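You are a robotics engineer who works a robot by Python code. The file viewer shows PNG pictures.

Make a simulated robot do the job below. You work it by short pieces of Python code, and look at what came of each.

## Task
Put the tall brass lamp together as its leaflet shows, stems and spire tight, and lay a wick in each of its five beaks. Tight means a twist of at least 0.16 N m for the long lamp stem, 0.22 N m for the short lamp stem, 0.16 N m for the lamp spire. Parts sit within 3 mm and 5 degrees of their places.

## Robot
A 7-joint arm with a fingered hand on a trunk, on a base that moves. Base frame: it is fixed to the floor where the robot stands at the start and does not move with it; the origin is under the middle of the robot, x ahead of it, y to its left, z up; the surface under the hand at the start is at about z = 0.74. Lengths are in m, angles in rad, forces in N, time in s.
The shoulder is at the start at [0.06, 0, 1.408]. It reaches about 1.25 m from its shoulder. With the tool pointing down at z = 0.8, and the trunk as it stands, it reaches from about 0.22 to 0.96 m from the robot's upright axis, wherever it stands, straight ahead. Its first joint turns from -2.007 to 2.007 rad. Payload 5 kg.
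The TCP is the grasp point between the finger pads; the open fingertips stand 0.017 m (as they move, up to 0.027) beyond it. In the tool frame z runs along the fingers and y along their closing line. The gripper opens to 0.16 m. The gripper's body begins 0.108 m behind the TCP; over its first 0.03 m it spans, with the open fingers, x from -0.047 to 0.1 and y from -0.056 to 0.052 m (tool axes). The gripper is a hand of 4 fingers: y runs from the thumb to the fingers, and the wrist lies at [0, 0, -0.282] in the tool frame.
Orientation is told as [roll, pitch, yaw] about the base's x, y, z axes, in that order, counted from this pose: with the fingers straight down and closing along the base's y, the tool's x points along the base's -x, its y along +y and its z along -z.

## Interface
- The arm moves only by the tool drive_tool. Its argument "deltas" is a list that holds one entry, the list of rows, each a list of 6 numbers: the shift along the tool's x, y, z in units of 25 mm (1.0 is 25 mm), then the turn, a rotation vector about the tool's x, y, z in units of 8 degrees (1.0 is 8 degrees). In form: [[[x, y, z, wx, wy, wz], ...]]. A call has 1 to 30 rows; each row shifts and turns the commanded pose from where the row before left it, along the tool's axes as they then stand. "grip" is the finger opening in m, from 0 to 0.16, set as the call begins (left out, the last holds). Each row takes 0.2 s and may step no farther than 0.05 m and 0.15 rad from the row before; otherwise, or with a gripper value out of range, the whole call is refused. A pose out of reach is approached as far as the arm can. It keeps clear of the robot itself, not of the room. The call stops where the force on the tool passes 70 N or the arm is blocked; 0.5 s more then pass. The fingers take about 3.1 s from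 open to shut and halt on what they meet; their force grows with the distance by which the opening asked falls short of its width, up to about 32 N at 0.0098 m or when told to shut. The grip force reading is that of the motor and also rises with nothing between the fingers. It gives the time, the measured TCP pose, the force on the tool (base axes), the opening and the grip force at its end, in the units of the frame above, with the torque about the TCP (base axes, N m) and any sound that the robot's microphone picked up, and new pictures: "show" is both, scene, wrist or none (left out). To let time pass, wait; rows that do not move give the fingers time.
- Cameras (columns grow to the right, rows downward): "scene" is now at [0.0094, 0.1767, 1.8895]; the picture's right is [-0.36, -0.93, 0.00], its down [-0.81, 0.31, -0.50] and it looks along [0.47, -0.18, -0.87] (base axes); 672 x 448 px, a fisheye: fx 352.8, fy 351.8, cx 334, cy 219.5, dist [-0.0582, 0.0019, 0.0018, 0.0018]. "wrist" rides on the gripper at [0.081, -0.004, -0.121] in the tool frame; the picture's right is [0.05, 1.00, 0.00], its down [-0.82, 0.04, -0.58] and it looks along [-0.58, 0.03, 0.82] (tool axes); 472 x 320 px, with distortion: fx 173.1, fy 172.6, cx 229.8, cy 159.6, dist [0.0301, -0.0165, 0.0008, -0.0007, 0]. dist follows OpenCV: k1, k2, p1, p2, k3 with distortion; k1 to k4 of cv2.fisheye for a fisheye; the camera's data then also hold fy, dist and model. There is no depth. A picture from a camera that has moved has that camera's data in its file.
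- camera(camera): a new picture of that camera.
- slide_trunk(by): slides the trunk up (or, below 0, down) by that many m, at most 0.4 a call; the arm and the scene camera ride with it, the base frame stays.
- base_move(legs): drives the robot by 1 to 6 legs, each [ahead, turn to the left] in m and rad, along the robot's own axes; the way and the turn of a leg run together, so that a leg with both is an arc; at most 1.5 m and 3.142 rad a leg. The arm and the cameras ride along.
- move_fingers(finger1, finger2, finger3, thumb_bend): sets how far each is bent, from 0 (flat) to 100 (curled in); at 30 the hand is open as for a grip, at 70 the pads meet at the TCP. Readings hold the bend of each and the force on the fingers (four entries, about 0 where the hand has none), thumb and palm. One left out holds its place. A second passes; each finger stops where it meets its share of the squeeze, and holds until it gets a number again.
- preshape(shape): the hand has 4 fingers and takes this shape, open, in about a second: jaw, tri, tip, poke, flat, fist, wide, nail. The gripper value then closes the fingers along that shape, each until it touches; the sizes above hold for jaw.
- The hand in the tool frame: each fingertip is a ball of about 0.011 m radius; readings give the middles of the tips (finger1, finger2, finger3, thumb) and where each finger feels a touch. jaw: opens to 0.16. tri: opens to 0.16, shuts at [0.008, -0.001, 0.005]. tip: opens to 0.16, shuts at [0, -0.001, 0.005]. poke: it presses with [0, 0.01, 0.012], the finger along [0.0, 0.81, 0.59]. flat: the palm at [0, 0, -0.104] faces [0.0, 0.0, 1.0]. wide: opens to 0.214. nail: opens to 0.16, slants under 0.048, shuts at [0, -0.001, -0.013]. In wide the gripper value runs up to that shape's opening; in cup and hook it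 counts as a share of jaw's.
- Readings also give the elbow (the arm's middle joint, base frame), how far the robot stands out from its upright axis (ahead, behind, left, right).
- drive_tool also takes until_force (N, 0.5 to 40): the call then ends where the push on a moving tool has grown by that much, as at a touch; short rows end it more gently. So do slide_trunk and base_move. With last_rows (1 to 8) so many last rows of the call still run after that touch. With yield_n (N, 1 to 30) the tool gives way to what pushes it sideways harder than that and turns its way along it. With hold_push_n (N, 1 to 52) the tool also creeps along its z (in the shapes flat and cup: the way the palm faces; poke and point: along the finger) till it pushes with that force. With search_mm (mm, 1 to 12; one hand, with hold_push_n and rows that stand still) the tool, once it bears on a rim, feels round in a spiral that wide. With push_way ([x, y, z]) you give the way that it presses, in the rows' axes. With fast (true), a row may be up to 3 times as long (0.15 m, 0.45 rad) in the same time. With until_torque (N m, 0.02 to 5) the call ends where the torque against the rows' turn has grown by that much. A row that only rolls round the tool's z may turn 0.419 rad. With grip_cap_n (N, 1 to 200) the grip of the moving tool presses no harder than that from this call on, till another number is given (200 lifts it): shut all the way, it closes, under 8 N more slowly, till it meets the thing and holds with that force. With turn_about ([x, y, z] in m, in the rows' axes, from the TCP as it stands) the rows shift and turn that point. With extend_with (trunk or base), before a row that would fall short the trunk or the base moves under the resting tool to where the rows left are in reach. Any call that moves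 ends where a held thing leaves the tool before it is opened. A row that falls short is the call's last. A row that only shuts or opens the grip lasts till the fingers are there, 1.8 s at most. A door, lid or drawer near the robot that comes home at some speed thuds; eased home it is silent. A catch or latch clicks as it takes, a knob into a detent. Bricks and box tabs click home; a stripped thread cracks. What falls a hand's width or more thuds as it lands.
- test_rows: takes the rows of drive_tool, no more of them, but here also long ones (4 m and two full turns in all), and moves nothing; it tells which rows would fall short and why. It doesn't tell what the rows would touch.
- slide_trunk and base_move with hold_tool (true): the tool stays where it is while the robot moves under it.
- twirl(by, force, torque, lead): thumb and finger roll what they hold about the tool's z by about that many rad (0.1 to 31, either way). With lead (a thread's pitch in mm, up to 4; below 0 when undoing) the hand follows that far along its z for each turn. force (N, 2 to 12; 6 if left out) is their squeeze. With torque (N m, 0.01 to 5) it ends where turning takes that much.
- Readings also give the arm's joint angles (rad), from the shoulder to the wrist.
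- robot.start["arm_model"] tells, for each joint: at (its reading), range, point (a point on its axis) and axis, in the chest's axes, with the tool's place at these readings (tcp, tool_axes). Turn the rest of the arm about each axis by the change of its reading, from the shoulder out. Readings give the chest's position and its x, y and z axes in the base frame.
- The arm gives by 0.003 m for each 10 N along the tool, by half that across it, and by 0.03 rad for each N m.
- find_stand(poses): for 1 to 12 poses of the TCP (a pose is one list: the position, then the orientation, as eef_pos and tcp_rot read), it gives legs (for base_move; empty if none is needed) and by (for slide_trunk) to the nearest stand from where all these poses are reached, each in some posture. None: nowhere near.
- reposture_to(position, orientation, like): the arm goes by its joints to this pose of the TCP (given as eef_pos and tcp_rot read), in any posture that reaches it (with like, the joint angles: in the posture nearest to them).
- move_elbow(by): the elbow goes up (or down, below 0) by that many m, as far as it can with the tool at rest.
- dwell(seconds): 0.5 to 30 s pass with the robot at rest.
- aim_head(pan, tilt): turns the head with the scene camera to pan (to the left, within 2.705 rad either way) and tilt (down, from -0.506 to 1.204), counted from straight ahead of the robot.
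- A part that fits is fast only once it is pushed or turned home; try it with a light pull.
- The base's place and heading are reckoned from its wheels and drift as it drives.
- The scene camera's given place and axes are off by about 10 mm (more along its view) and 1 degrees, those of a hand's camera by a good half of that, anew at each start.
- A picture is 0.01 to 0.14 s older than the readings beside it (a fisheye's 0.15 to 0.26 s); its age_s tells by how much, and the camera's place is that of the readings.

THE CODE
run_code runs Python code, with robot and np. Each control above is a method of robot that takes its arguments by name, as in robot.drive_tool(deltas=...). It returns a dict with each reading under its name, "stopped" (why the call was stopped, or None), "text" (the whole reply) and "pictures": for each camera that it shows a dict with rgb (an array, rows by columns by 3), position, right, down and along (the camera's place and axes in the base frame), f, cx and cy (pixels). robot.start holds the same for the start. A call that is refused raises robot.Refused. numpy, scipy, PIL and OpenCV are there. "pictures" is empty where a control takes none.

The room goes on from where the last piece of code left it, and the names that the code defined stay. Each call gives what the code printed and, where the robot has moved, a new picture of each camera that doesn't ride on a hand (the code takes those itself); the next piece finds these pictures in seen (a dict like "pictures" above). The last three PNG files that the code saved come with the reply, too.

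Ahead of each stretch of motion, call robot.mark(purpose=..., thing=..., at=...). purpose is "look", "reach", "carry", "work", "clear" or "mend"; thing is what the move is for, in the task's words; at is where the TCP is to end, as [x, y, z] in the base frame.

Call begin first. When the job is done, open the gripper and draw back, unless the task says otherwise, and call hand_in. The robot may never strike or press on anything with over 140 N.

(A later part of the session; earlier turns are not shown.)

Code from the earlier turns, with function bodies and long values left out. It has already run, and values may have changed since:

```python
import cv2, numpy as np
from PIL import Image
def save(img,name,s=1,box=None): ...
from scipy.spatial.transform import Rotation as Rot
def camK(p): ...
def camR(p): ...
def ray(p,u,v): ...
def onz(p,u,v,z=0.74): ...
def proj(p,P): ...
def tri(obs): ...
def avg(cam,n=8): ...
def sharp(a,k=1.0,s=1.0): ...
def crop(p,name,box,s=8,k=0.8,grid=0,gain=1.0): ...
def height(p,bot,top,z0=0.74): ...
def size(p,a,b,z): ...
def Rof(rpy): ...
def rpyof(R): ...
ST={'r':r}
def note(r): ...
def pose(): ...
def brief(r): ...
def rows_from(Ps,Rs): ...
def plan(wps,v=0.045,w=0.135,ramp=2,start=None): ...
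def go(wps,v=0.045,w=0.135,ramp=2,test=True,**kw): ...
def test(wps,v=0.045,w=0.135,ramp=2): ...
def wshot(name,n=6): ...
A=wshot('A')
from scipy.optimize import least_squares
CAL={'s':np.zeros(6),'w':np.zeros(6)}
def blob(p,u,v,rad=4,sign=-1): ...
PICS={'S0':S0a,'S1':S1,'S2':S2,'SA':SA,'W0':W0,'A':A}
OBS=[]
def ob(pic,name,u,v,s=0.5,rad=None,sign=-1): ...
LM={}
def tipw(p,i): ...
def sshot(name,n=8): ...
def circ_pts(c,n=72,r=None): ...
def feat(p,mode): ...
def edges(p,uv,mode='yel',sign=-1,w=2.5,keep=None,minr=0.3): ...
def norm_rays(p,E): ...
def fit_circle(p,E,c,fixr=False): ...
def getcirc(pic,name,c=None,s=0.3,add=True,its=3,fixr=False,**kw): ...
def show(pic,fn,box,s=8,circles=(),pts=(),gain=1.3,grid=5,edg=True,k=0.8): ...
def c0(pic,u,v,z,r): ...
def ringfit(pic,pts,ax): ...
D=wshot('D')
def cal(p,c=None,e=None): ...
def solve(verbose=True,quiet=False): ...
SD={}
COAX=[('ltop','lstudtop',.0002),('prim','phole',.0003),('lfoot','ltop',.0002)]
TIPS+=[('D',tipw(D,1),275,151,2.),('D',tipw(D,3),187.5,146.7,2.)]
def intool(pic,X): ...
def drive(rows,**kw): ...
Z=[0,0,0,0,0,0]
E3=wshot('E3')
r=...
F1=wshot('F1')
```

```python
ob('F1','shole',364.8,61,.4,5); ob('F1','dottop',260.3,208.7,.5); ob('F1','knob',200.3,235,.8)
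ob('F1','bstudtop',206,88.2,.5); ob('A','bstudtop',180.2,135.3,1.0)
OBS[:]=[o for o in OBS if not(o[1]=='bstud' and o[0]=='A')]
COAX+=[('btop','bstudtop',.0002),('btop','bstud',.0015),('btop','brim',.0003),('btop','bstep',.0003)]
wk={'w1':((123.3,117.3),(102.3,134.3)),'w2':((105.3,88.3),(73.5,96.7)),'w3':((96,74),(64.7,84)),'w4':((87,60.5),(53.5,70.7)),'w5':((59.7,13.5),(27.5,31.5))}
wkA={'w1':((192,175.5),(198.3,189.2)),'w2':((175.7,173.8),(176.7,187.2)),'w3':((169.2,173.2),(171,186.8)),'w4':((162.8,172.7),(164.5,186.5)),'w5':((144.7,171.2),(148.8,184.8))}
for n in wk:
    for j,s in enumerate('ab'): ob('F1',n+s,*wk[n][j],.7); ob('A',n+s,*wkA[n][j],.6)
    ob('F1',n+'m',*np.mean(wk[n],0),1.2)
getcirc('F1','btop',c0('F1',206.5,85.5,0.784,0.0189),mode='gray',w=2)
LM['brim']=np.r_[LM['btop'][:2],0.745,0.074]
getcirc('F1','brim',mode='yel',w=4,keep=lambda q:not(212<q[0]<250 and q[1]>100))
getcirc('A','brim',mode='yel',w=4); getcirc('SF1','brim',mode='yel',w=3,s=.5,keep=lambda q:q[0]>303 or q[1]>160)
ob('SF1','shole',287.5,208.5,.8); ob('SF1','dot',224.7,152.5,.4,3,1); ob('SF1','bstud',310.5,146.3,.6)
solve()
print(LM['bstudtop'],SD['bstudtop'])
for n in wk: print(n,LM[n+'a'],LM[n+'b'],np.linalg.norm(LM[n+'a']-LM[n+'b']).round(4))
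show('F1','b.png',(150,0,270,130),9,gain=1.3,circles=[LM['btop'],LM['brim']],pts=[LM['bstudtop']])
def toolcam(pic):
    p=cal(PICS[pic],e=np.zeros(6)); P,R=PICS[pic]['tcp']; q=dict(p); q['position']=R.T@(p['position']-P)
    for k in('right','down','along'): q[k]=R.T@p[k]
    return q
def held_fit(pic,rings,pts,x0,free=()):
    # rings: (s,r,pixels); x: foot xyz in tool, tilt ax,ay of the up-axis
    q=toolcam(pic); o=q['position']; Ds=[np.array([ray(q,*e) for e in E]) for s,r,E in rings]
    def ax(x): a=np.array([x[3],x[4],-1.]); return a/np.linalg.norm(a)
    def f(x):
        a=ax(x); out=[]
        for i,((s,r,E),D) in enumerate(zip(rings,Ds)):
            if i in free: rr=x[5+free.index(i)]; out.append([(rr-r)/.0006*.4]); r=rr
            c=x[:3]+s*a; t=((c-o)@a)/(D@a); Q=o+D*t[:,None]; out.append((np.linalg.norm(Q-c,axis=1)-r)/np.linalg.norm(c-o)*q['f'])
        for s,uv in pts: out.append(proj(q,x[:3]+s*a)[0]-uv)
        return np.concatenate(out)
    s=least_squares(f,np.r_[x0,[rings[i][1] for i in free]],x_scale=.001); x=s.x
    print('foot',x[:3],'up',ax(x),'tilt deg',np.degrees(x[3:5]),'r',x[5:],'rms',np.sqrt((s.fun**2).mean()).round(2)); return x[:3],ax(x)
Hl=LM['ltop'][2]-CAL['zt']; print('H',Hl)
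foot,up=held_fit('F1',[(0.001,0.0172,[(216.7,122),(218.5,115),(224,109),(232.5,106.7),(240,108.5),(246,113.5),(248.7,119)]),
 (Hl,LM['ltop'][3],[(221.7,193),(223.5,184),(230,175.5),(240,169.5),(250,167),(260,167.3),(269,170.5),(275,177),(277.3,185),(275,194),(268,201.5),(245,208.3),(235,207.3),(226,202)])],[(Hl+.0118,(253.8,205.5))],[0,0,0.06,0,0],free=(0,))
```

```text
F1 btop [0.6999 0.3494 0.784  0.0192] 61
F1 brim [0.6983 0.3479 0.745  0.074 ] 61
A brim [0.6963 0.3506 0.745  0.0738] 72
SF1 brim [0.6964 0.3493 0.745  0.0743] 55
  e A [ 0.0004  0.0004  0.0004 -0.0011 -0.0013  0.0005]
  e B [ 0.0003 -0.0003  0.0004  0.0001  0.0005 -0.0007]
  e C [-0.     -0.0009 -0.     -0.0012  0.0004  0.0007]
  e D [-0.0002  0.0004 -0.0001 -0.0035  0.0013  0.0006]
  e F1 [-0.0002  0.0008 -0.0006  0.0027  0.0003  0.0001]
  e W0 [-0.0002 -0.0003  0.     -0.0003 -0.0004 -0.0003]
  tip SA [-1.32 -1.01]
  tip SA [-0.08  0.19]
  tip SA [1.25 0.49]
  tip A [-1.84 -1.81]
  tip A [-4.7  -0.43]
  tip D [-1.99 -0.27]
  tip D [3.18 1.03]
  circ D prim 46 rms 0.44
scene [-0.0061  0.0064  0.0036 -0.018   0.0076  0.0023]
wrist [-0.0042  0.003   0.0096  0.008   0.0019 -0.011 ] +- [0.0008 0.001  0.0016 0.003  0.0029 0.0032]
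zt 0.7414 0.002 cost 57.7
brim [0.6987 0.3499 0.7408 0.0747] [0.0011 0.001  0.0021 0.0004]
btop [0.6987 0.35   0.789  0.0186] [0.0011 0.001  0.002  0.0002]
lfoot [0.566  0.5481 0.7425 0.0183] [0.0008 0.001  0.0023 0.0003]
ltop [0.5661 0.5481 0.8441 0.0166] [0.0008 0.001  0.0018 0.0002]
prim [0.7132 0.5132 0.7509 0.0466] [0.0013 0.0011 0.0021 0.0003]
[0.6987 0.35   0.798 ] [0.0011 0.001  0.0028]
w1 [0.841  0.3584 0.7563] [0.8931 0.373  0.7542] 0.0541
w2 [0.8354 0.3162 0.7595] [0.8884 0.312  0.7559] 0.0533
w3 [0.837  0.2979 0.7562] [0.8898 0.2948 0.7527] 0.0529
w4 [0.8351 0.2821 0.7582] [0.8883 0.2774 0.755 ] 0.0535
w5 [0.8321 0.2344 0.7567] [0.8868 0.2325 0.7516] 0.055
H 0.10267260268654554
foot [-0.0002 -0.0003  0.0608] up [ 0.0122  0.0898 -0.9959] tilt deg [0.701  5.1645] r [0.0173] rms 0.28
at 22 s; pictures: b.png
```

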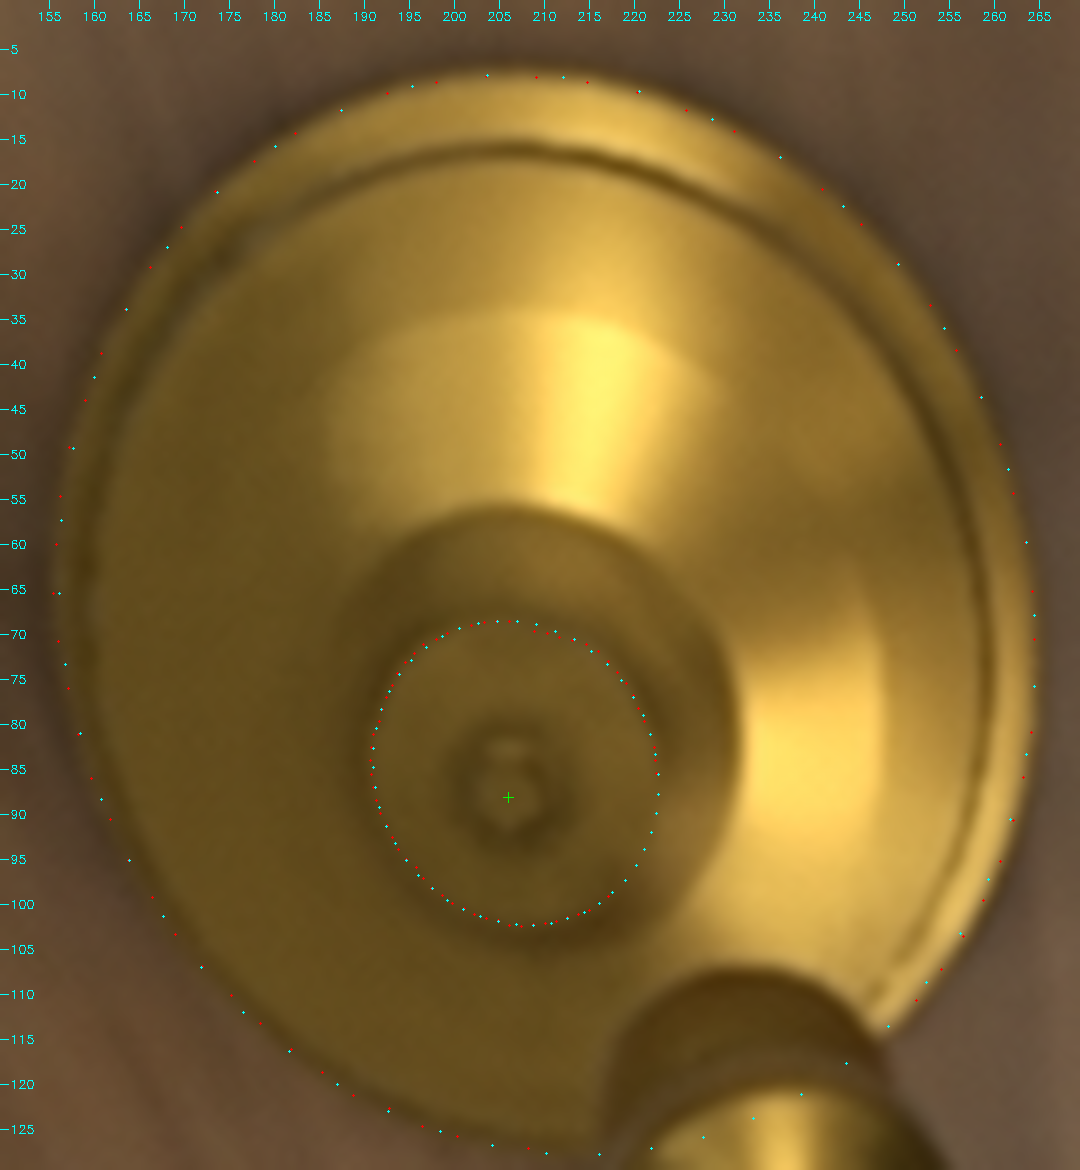

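```python
def upright(R,up):
    a=R@up; v=np.cross(a,[0,0,1.]); ang=np.arctan2(np.linalg.norm(v),a[2]); return Rot.from_rotvec(v/(np.linalg.norm(v)+1e-12)*ang).as_matrix()@R
def hold_pose(X,yaw,foot,up):
    R=upright(Rof([0,0,yaw]),up); return np.array(X)-R@foot,rpyof(R)
AX=LM['btop'][:2].copy()
w1=hold_pose([AX[0],AX[1],0.815],1.2,foot,up); w2=hold_pose([AX[0],AX[1],0.806],1.2,foot,up); print(w2)
r=go([w1,w2],v=0.012,w=0.03,ramp=1)
G1=wshot('G1'); PICS['G1']=G1; SG1=sshot('SG1')
P,R=pose(); print('foot now',P+R@foot,R@up)
show('G1','a.png',(150,40,320,220),7,gain=1.5,circles=[LM['btop'],LM['brim']])
show('SG1','b.png',(275,100,345,180),12,gain=1.4,circles=[LM['btop']])
```

```text
(array([0.7038, 0.3486, 0.8665]), array([0.0899, 0.0122, 1.2005]))
t 24.1 stop None pos [0.7028, 0.3491, 0.866] rot [0.086, 0.007, 1.201] F [-0.6, 0.7, -4.4] T [0.01, -0.06, 0.0] w 0.0152 ff 14.3 q [-0.045, 0.925, 0.667, 1.543, -0.571, 0.946, -1.894]
   | touch: [-, [-0.0006, 0.0131, 0.0026], -, [0.0007, -0.0093, -0.0016]]
   | joints allow a turn about the tool's z of: [5.934, -1.396]
foot now [0.6981 0.3507 0.8054] [-0.0055 -0.0034  1.    ]
at 24 s; pictures: scene, a.png, b.png
```

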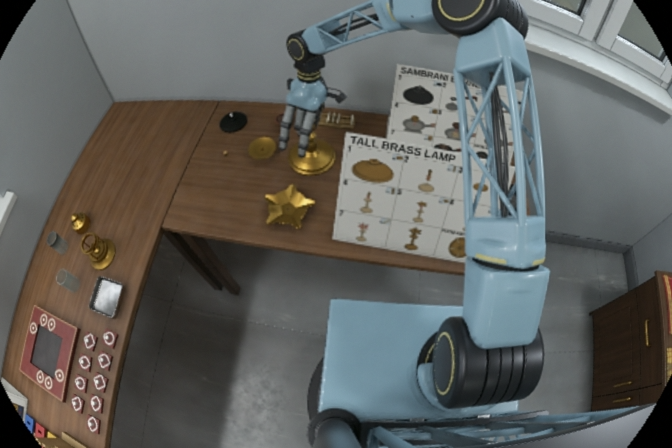

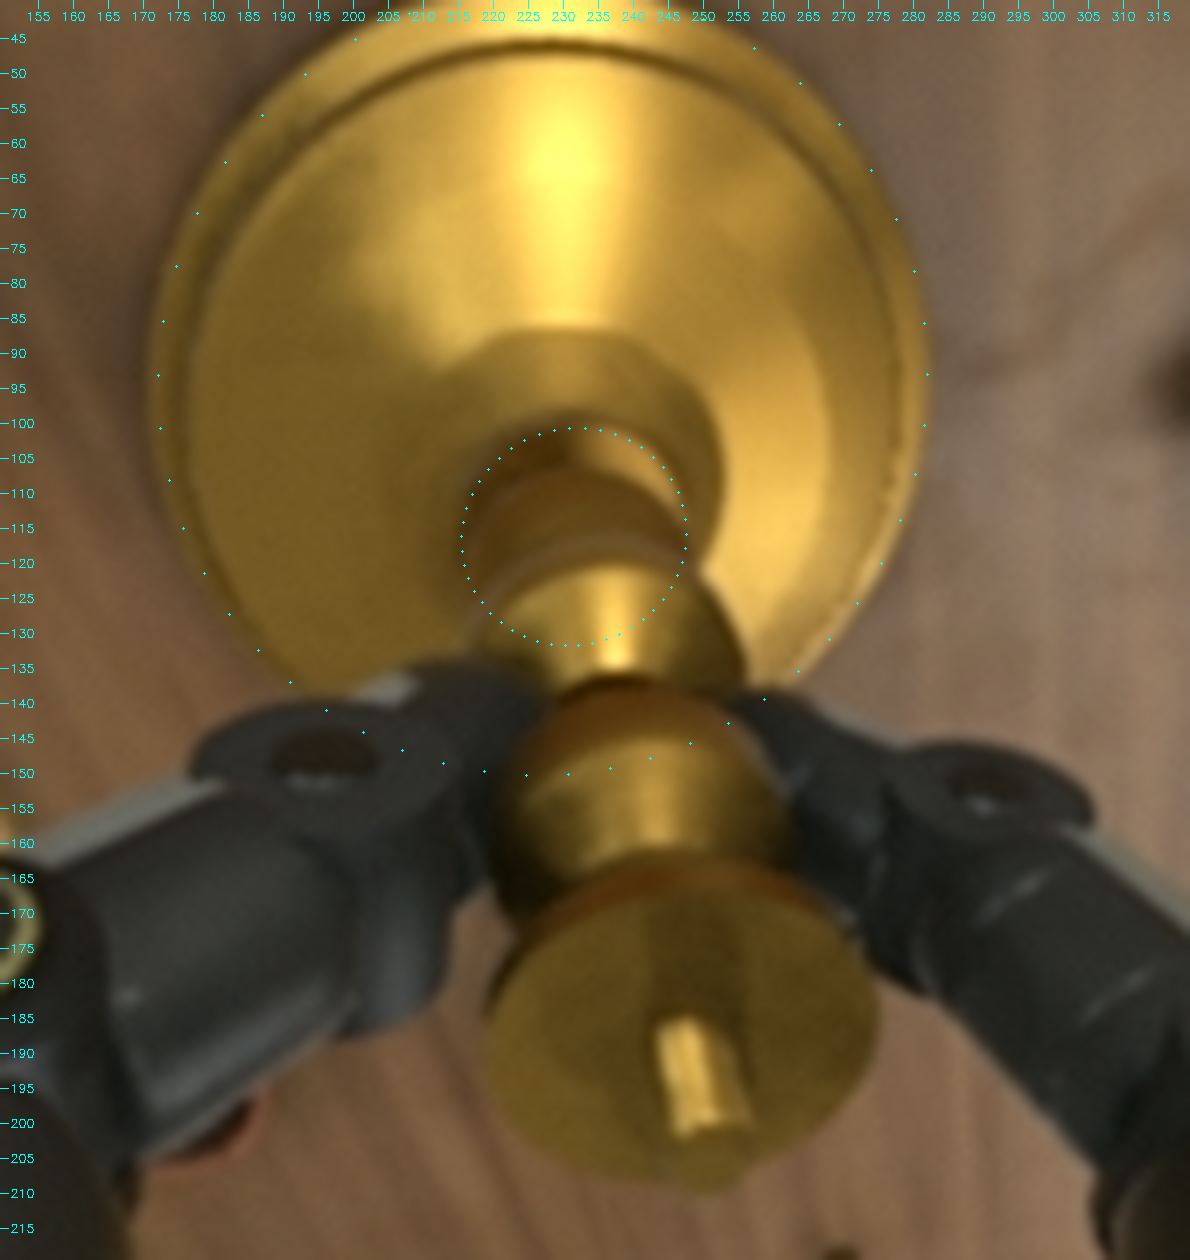

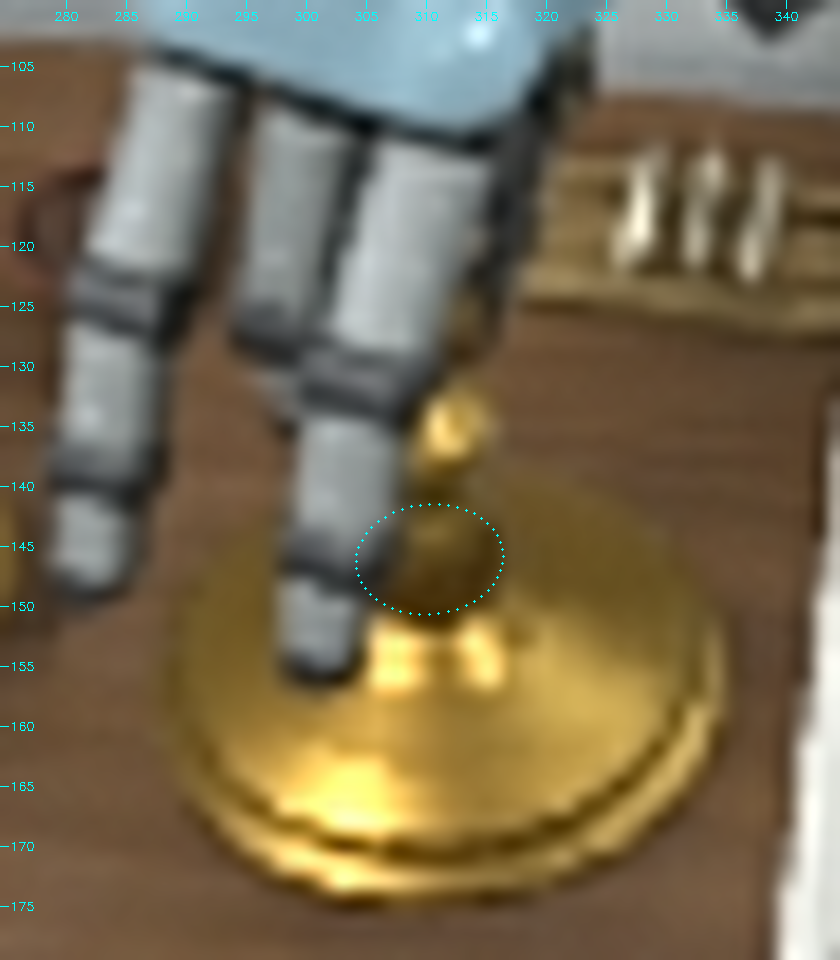

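```python
def ring3(c,a,r,n=72):
    e1=np.cross(a,[0,1.,0]); e1/=np.linalg.norm(e1); e2=np.cross(a,e1); t=np.linspace(0,2*np.pi,n,endpoint=False)
    return c+r*(np.cos(t)[:,None]*e1+np.sin(t)[:,None]*e2)
def showheld(pic,fn,box,s,foot,up,rings,gain=1.7,circles=()):
    q=toolcam(pic); a=show(pic,fn,box,s,gain=gain,circles=circles); a=np.array(Image.open(fn))
    for ss,r in rings:
        for e in proj(q,ring3(foot+ss*up,up,r,48)): cv2.circle(a,(int((e[0]-box[0]+.5)*s),int((e[1]-box[1]+.5)*s)),1,(0,255,0),-1)
    Image.fromarray(a).save(fn)
getcirc('G1','brim',mode='yel',w=4,keep=lambda q:q[1]<133)
p=cal(G1); ob('G1','shole',*proj(p,LM['shole'])[0],.4,5)
solve(False)
print(G1['e'])
foot,up=held_fit('G1',[(0.001,0.0173,[(218.5,114.5),(224,108.7),(232,106.3),(240,108.5),(245,113),(248.3,120)]),
 (Hl,LM['ltop'][3],[(219,191),(221,184),(228,175),(238,169),(248,167),(258,167.3),(267,170.5),(273,177),(275,184),(272.5,193),(266,200.5),(243,208),(233,207),(224,202)])],[(Hl+.0118,(251,205))],[0,0,0.06,0,0])
P,R=pose(); bt=intool('G1',LM['bstudtop']); print('stud in tool',bt,'world offset foot-stud',R@(foot-bt),'up',R@up)
showheld('G1','a.png',(195,85,295,220),10,foot,up,[(0,0.0173),(Hl,LM['ltop'][3]),(0.04,0.0182),(0.072,0.0156)],circles=[LM['btop']])
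```

```text
G1 brim [0.6994 0.3504 0.7408 0.0757] 49
scene [-0.0057  0.0071  0.0032 -0.0171  0.0076  0.0018]
wrist [-0.0041  0.0029  0.0097  0.0075  0.0008 -0.0112] +- [0.0008 0.001  0.0016 0.0029 0.0026 0.0029]
zt 0.7413 0.0019 cost 61.6
brim [0.699  0.3497 0.7415 0.0748] [0.0009 0.0009 0.0018 0.0003]
btop [0.699  0.3498 0.7894 0.0186] [0.0009 0.0009 0.0018 0.0002]
lfoot [0.5662 0.5481 0.7425 0.0183] [0.0008 0.001  0.0022 0.0003]
ltop [0.5662 0.548  0.844  0.0166] [0.0008 0.001  0.0018 0.0002]
prim [0.7136 0.5131 0.7507 0.0467] [0.0013 0.001  0.002  0.0003]
[-0.0003  0.0003 -0.0013  0.0002  0.0003 -0.0015]
foot [ 0.0002 -0.0024  0.061 ] up [ 0.0108  0.0812 -0.9966] tilt deg [0.6181 4.6665] r [] rms 0.34
stud in tool [ 0.0004 -0.0024  0.0665] world offset foot-stud [0.0006 0.     0.0055] up [ 0.0031 -0.0052  1.    ]
at 24 s; pictures: a.png
```

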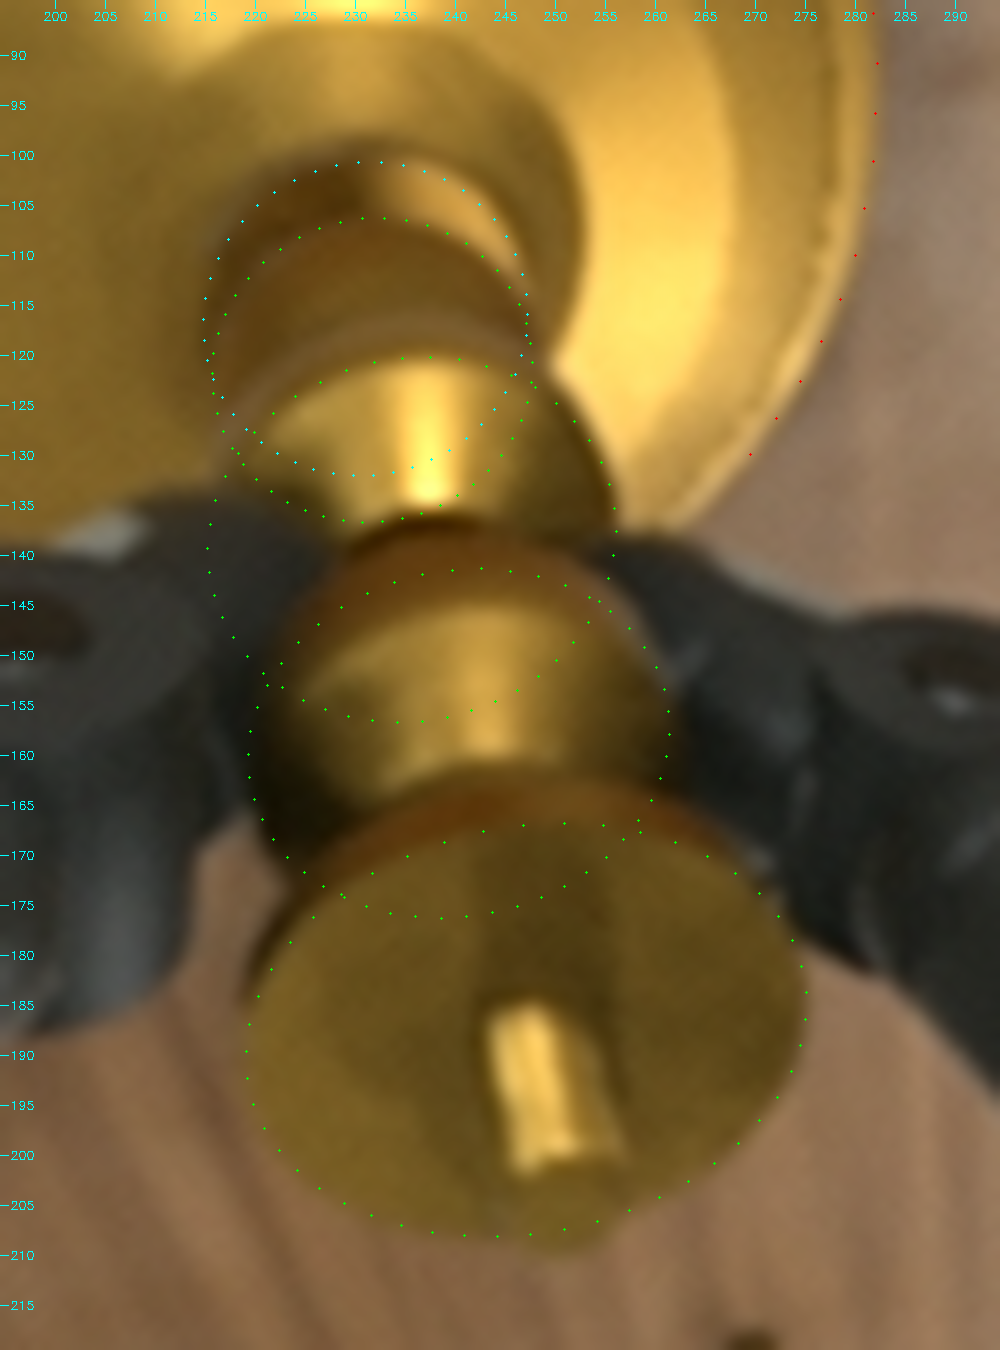

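```python
def wrows(d,n):
    P,R=pose(); v=R.T@np.array(d,float)/n/.025; return [list(v)+[0,0,0]]*n
r=drive(wrows([-0.0005,0,-0.018],10),until_force=3)
P,R=pose(); print('foot',P+R@foot)
G2=wshot('G2'); PICS['G2']=G2
showheld('G2','a.png',(195,85,295,220),9,foot,up,[(0,0.0173),(Hl,LM['ltop'][3])],circles=[LM['btop']])
```

```text
t 25.6 stop stopped in row 5: the force on the tool changed by as much as was asked; the commanded pose now lies on the row's line, as far along as the tool got pos [0.7031, 0.3481, 0.8591] rot [0.086, 0.007, 1.201] F [-0.7, -0.8, -5.3] T [0.04, 0.0, 0.02] w 0.0143 ff 14.1 q [-0.049, 0.932, 0.661, 1.545, -0.576, 0.937, -1.89]
   | touch: [-, [-0.0002, 0.0119, 0.0027], -, [0.0014, -0.0094, -0.0005]]
   | joints allow a turn about the tool's z of: [5.934, -1.396]
   | stopped in row 5: the force on the tool changed by as much as was asked; the commanded pose now lies on the row's line, as far along as the tool got
foot [0.7002 0.3485 0.7981]
at 26 s; pictures: scene, a.png
```

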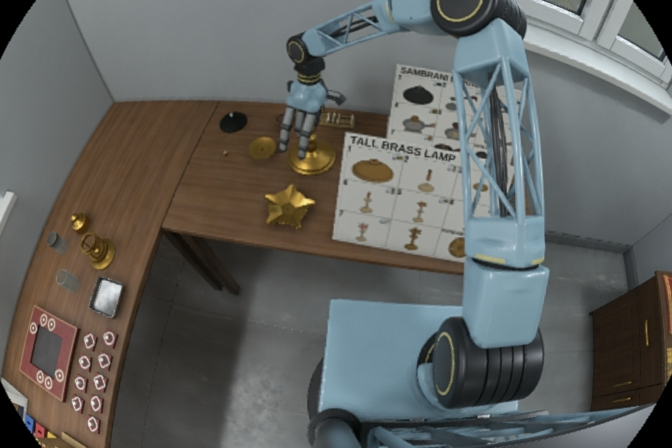

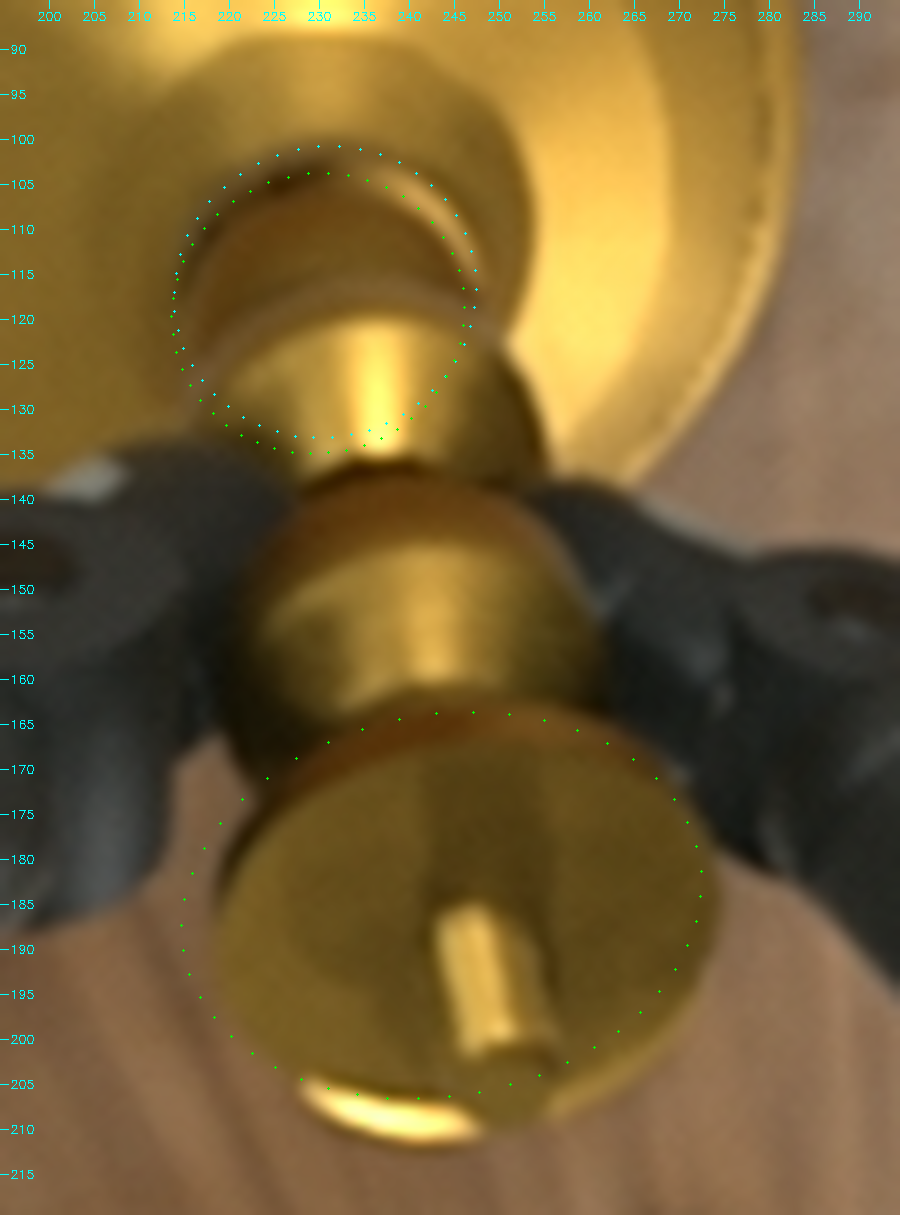

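```python
t=robot.camera(camera='wrist'); print(t['text']); print(t.keys())
for k in ('D','F1','G1','G2'):
    P,R=PICS[k]['tcp']; print(k,R.T@(PICS[k]['position']-P),R.T@PICS[k]['along'],R.T@PICS[k]['right'])
```

```text
taken
dict_keys(['stopped', 'text', 'taken', 'pictures'])
D [ 0.0807 -0.0054 -0.121 ] [-0.576   0.0305  0.8168] [ 0.0526  0.9986 -0.0003]
F1 [ 0.0812 -0.003  -0.1213] [-0.5759  0.0291  0.817 ] [ 0.0498  0.9988 -0.0004]
G1 [ 0.0817 -0.005  -0.1217] [-0.5762  0.0327  0.8167] [ 0.0517  0.9987 -0.0036]
G2 [ 0.0787 -0.0022 -0.1205] [-0.5752  0.0297  0.8175] [ 0.051   0.9987 -0.0005]
at 26 s; pictures: none, as the robot has not moved
```

```python
ks=[k for k in PICS if PICS[k]['model']!='fisheye']
offs=np.array([PICS[k]['tcp'][1].T@(PICS[k]['position']-PICS[k]['tcp'][0]) for k in ks]); print(offs.mean(0),offs.std(0))
Rts=Rot.from_matrix([camR(PICS[k])@PICS[k]['tcp'][1] for k in ks]); RT=Rts.mean().as_matrix(); OT=offs.mean(0); print(RT,(Rts*Rts.mean().inv()).as_rotvec().std(0))
def camtcp(p):
    U,_,Vt=np.linalg.svd(camR(p)); R=(U@Vt).T@RT; return np.array(p['position'])-R@OT,R
for k in ks:
    P,R=camtcp(PICS[k]); print(k,P,rpyof(R),'| read',PICS[k]['tcp'][0],rpyof(PICS[k]['tcp'][1]),'| e',PICS[k].get('e'))
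```

```text
[ 0.0804 -0.0034 -0.1214] [0.0011 0.0011 0.0009]
[[ 0.052   0.9986 -0.0004]
 [-0.8155  0.0422 -0.5772]
 [-0.5764  0.0303  0.8166]] [0.0012 0.0012 0.0018]
W0 [ 0.5662 -0.2208  1.0325] [-0.0018 -0.001  -0.001 ] | read [ 0.5652 -0.2226  1.0298] [0.    0.001 0.   ] | e [-0.0002 -0.0003  0.     -0.0003 -0.0005 -0.0004]
A [0.602  0.4506 1.0025] [ 0.0003  0.0019 -0.0006] | read [0.6042 0.45   1.0022] [0.    0.001 0.   ] | e [ 0.0004  0.0005  0.0008 -0.0013 -0.0017  0.0013]
B [0.564  0.5486 0.8928] [ 0.0024 -0.0025  1.2033] | read [0.5643 0.5479 0.8933] [ 0.005 -0.003  1.2  ] | e [ 0.0003 -0.0003  0.0004 -0.      0.0004 -0.0007]
C [0.5679 0.5523 0.8347] [-0.008   0.0011  1.198 ] | read [0.5684 0.5526 0.8343] [-0.01   0.004  1.198] | e [ 0.0001 -0.001   0.     -0.0013  0.0006  0.0007]
D [0.5643 0.5453 0.805 ] [ 0.0028 -0.0016  1.1986] | read [0.5626 0.5464 0.8055] [ 0.003 -0.002  1.198] | e [-0.0001  0.0003 -0.0001 -0.0035  0.0016  0.0005]
E1 [0.5659 0.5475 0.8046] [ 0.0013 -0.0014  1.1998] | read [0.5651 0.5465 0.8052] [ 0.003 -0.002  1.198] | e None
E2 [0.5679 0.5461 0.8017] [ 0.0048 -0.0018  1.1984] | read [0.5672 0.5455 0.8019] [ 0.004 -0.002  1.198] | e None
E3 [0.568  0.545  0.8011] [ 0.0111 -0.0023  1.2   ] | read [0.5672 0.5451 0.8018] [ 0.011 -0.002  1.201] | e None
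F1 [0.6773 0.3842 0.8917] [-0.007   0.0016  1.1978] | read [0.6779 0.3849 0.8919] [-0.007  0.001  1.2  ] | e [-0.0002  0.0006 -0.      0.002  -0.0001  0.001 ]
G1 [0.7035 0.3473 0.8662] [0.0891 0.0073 1.2008] | read [0.7028 0.3491 0.866 ] [0.086 0.007 1.201] | e [-0.0003  0.0003 -0.0013  0.0002  0.0003 -0.0015]
G2 [0.7025 0.3499 0.8582] [0.0859 0.0086 1.2002] | read [0.7031 0.3481 0.8591] [0.086 0.007 1.201] | e None
at 26 s; pictures: none, as the robot has not moved
```

```python
OT=np.array([0.0807,-0.0037,-0.1212])
def fuse(p):
    if 'raw' not in p: p['raw']={k:p[k] for k in('position','right','down','along','tcp')}
    Pc,Rc=camtcp(p['raw']); Pr,Rr=p['raw']['tcp']
    P=(Pc+Pr)/2; R=Rot.from_matrix([Rc,Rr]).mean().as_matrix(); p['tcp']=(P,R)
    p['position']=P+R@OT; p['right'],p['down'],p['along']=RT@R.T; p['e']=np.zeros(6); return p
for k in ks: fuse(PICS[k])
def wshot(name,n=6):
    q=avg('wrist',n); q['tcp']=pose(); q['tips']=np.array(ST['r']['fingertips']); q['r']=ST['r']; fuse(q); PICS[name]=q; return q
SW=np.array([.0006]*3+[.0015]*3)
TIPS=[t for t in TIPS if t[0]=='SA']+[('A',tipw(A,1),343,157,3.),('A',tipw(A,3),119.5,145,3.),('D',tipw(D,1),275,151,2.5),('D',tipw(D,3),187.5,146.7,2.5)]
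getcirc('G2','brim',mode='yel',w=4,keep=lambda q:q[1]<133)
ob('G2','shole',*proj(cal(G2),LM['shole'])[0],.4,5)
solve()
foot,up=held_fit('G2',[(0.001,0.0173,[(218,114.5),(223.5,108.3),(231.5,105.8),(239.5,108),(244.5,112.5),(247.8,120)]),
 (Hl,LM['ltop'][3],[(218.7,191),(220.5,184),(227.5,175),(237.5,169),(247.5,167),(257.5,167.3),(266.5,170.5),(272.5,177),(274.3,184),(272,193),(265.5,200.5),(243,207.5),(233,206.5),(223.5,202)])],[(Hl+.0118,(250.5,205.3))],[0,0,0.06,0,0])
P,R=G2['tcp']; bt=intool('G2',LM['bstudtop']); print('stud in tool',bt,'world offset foot-stud',R@(foot-bt),'up',R@up)
showheld('G2','a.png',(195,85,295,220),9,foot,up,[(0,0.0173),(Hl,LM['ltop'][3])],circles=[LM['btop']])
```

```text
G2 brim [0.6997 0.3514 0.7415 0.0753] 49
  e A [ 0.0002  0.0003  0.0008 -0.0006 -0.0007  0.0009]
  e B [ 0.0001  0.0001  0.0004  0.0002 -0.0002  0.0001]
  e C [-0.0002 -0.0007  0.0001 -0.0002  0.0002  0.0001]
  e D [ 0.0007  0.0001 -0.0002 -0.0013  0.0007 -0.    ]
  e F1 [-0.0003  0.0008  0.      0.0009  0.0001  0.0002]
  e G1 [-0.0001  0.0001 -0.0007  0.     -0.0001 -0.0004]
  e G2 [-0.0003 -0.0005 -0.0005 -0.0004  0.0003 -0.0004]
  e W0 [ 0.0001 -0.0001  0.0001 -0.0001 -0.0002 -0.0002]
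  tip SA [-1.49 -1.01]
  tip SA [-0.43  0.18]
  tip SA [1.05 0.53]
  tip A [-0.08 -2.43]
  tip A [-3.54 -1.48]
  tip D [-4.21  0.06]
  tip D [1.61 1.37]
  circ D prim 46 rms 0.49
scene [-0.0045  0.0092  0.003  -0.0152  0.0069  0.0024]
wrist [-0.0043  0.0022  0.0086  0.0056  0.0015 -0.012 ] +- [0.0007 0.001  0.0015 0.0024 0.0021 0.0023]
zt 0.742 0.0019 cost 67.1
brim [0.6991 0.3494 0.7426 0.0748] [0.0007 0.0007 0.0017 0.0003]
btop [0.6991 0.3493 0.7899 0.0186] [0.0007 0.0007 0.0017 0.0002]
lfoot [0.566  0.5473 0.7433 0.0182] [0.0007 0.0008 0.0022 0.0003]
ltop [0.5661 0.5473 0.8444 0.0167] [0.0007 0.0008 0.0017 0.0001]
prim [0.7135 0.5125 0.7514 0.0467] [0.0011 0.0008 0.0019 0.0003]
foot [ 0.0004 -0.0022  0.0613] up [ 0.006   0.0862 -0.9963] tilt deg [0.3448 4.9594] r [] rms 0.36
stud in tool [ 0.0002 -0.0018  0.0595] world offset foot-stud [ 0.0001 -0.0003 -0.0018] up [0.0003 0.0018 1.    ]
at 26 s; pictures: a.png
```

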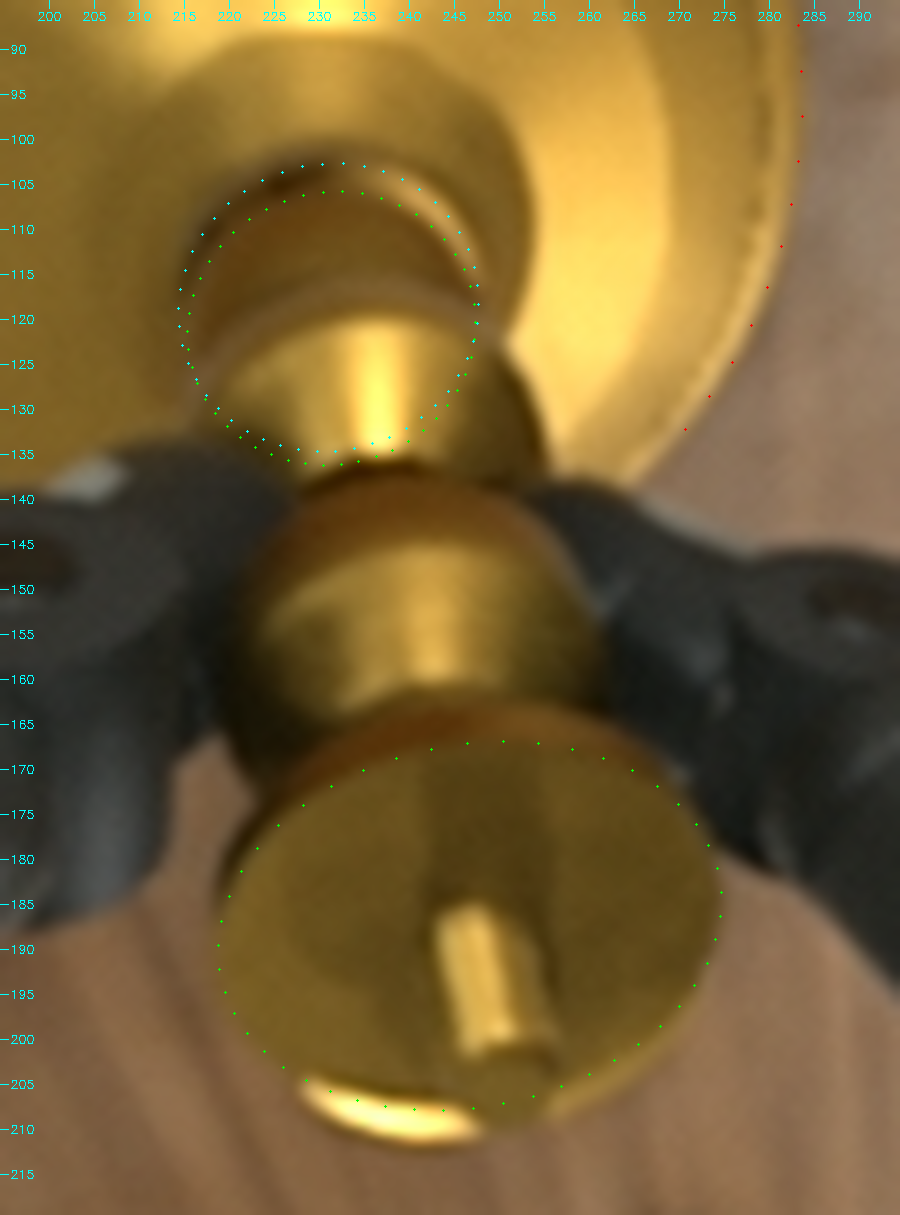

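```python
robot.mark(purpose='work',thing='long lamp stem',at=[0.703,0.349,0.852])
P,R=pose(); pw_=list(map(float,R.T@np.array([0,0,-1.])))
r=drive([Z]*6,hold_push_n=6,push_way=pw_)
P,R=pose(); print('foot',P+R@foot)
G3=wshot('G3')
showheld('G3','a.png',(195,85,295,220),9,foot,up,[(0,0.0173),(Hl,LM['ltop'][3])],circles=[LM['btop']])
```

```text
t 26.9 stop None pos [0.7026, 0.347, 0.8575] rot [0.086, 0.007, 1.201] F [-0.7, -1.2, 1.0] T [0.0, -0.01, 0.02] w 0.0144 ff 14.0 q [-0.049, 0.934, 0.66, 1.543, -0.576, 0.935, -1.888]
   | mean force: [-0.06, -0.73, -0.37]
   | touch: [-, [0.0011, 0.0117, 0.0031], -, [0.0011, -0.0081, 0.0016]]
   | joints allow a turn about the tool's z of: [5.934, -1.396]
foot [0.6994 0.3473 0.7963]
at 27 s; pictures: scene, a.png
```

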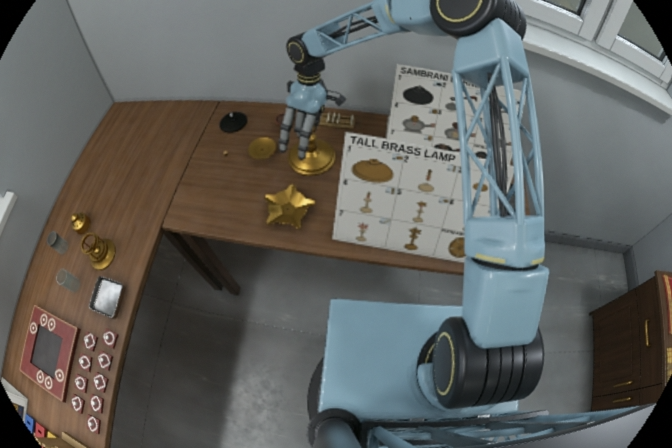

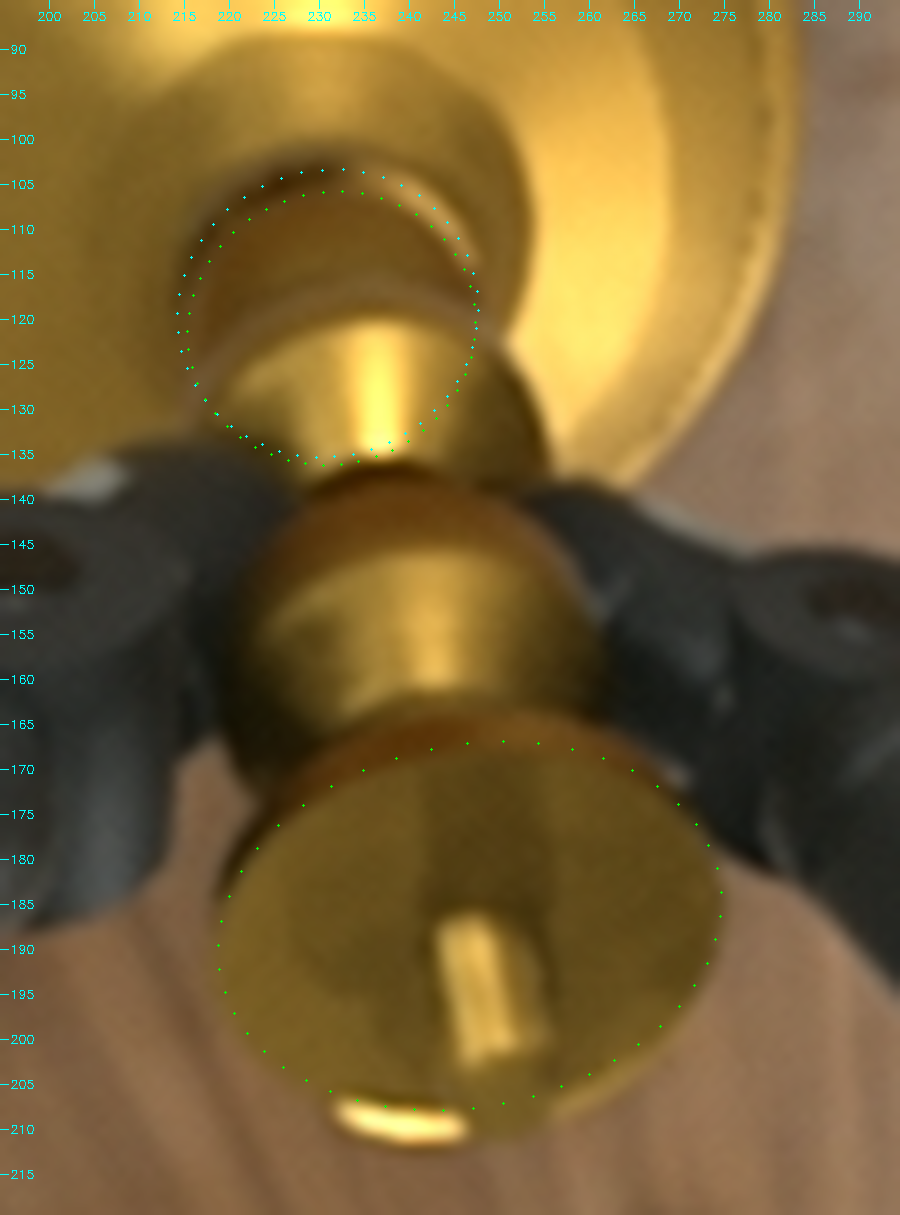

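```python
def screw(ang,about,push=6,torque=0.15,step=0.147,**kw):
    P,R=pose(); a=R.T@np.array([0,0,-1.]); n=int(np.ceil(abs(ang)/step)); row=[0,0,0]+list(a*ang/n/np.radians(8))
    if torque: kw['until_torque']=torque
    if push: kw.update(hold_push_n=push,push_way=list(map(float,a)))
    return drive([row]*n,turn_about=list(map(float,about)),**kw)
piv=foot+0.055*up; print(piv)
r=screw(4.35,piv)
P,R=pose(); print('foot',P+R@foot,R@up)
H1=wshot('H1'); SH1=sshot('SH1')
showheld('H1','a.png',(0,0,472,320),3,foot,up,[(0,0.0173),(Hl,LM['ltop'][3])],circles=[LM['btop'],LM['brim']],gain=1.4)
showheld('H1','b.png',(195,85,295,220),9,foot,up,[(0,0.0173),(Hl,LM['ltop'][3])],circles=[LM['btop']])
```

```text
[0.0007 0.0025 0.0065]
t 33.4 stop None pos [0.6989, 0.3507, 0.8573] rot [0.087, 0.004, 3.131] F [0.1, -4.1, 1.1] T [-0.01, 0.04, 0.0] w 0.0148 ff 13.7 q [-0.88, 0.878, -0.522, 1.571, 0.426, 0.852, 1.803]
   | touch: [-, [0.0007, 0.0117, 0.0043], -, [0.0008, -0.0068, 0.0034]]
   | joints allow a turn about the tool's z of: [1.571, -5.76]
foot [0.6995 0.3476 0.7961] [0.002  0.0006 1.    ]
at 33 s; pictures: scene, a.png, b.png
```

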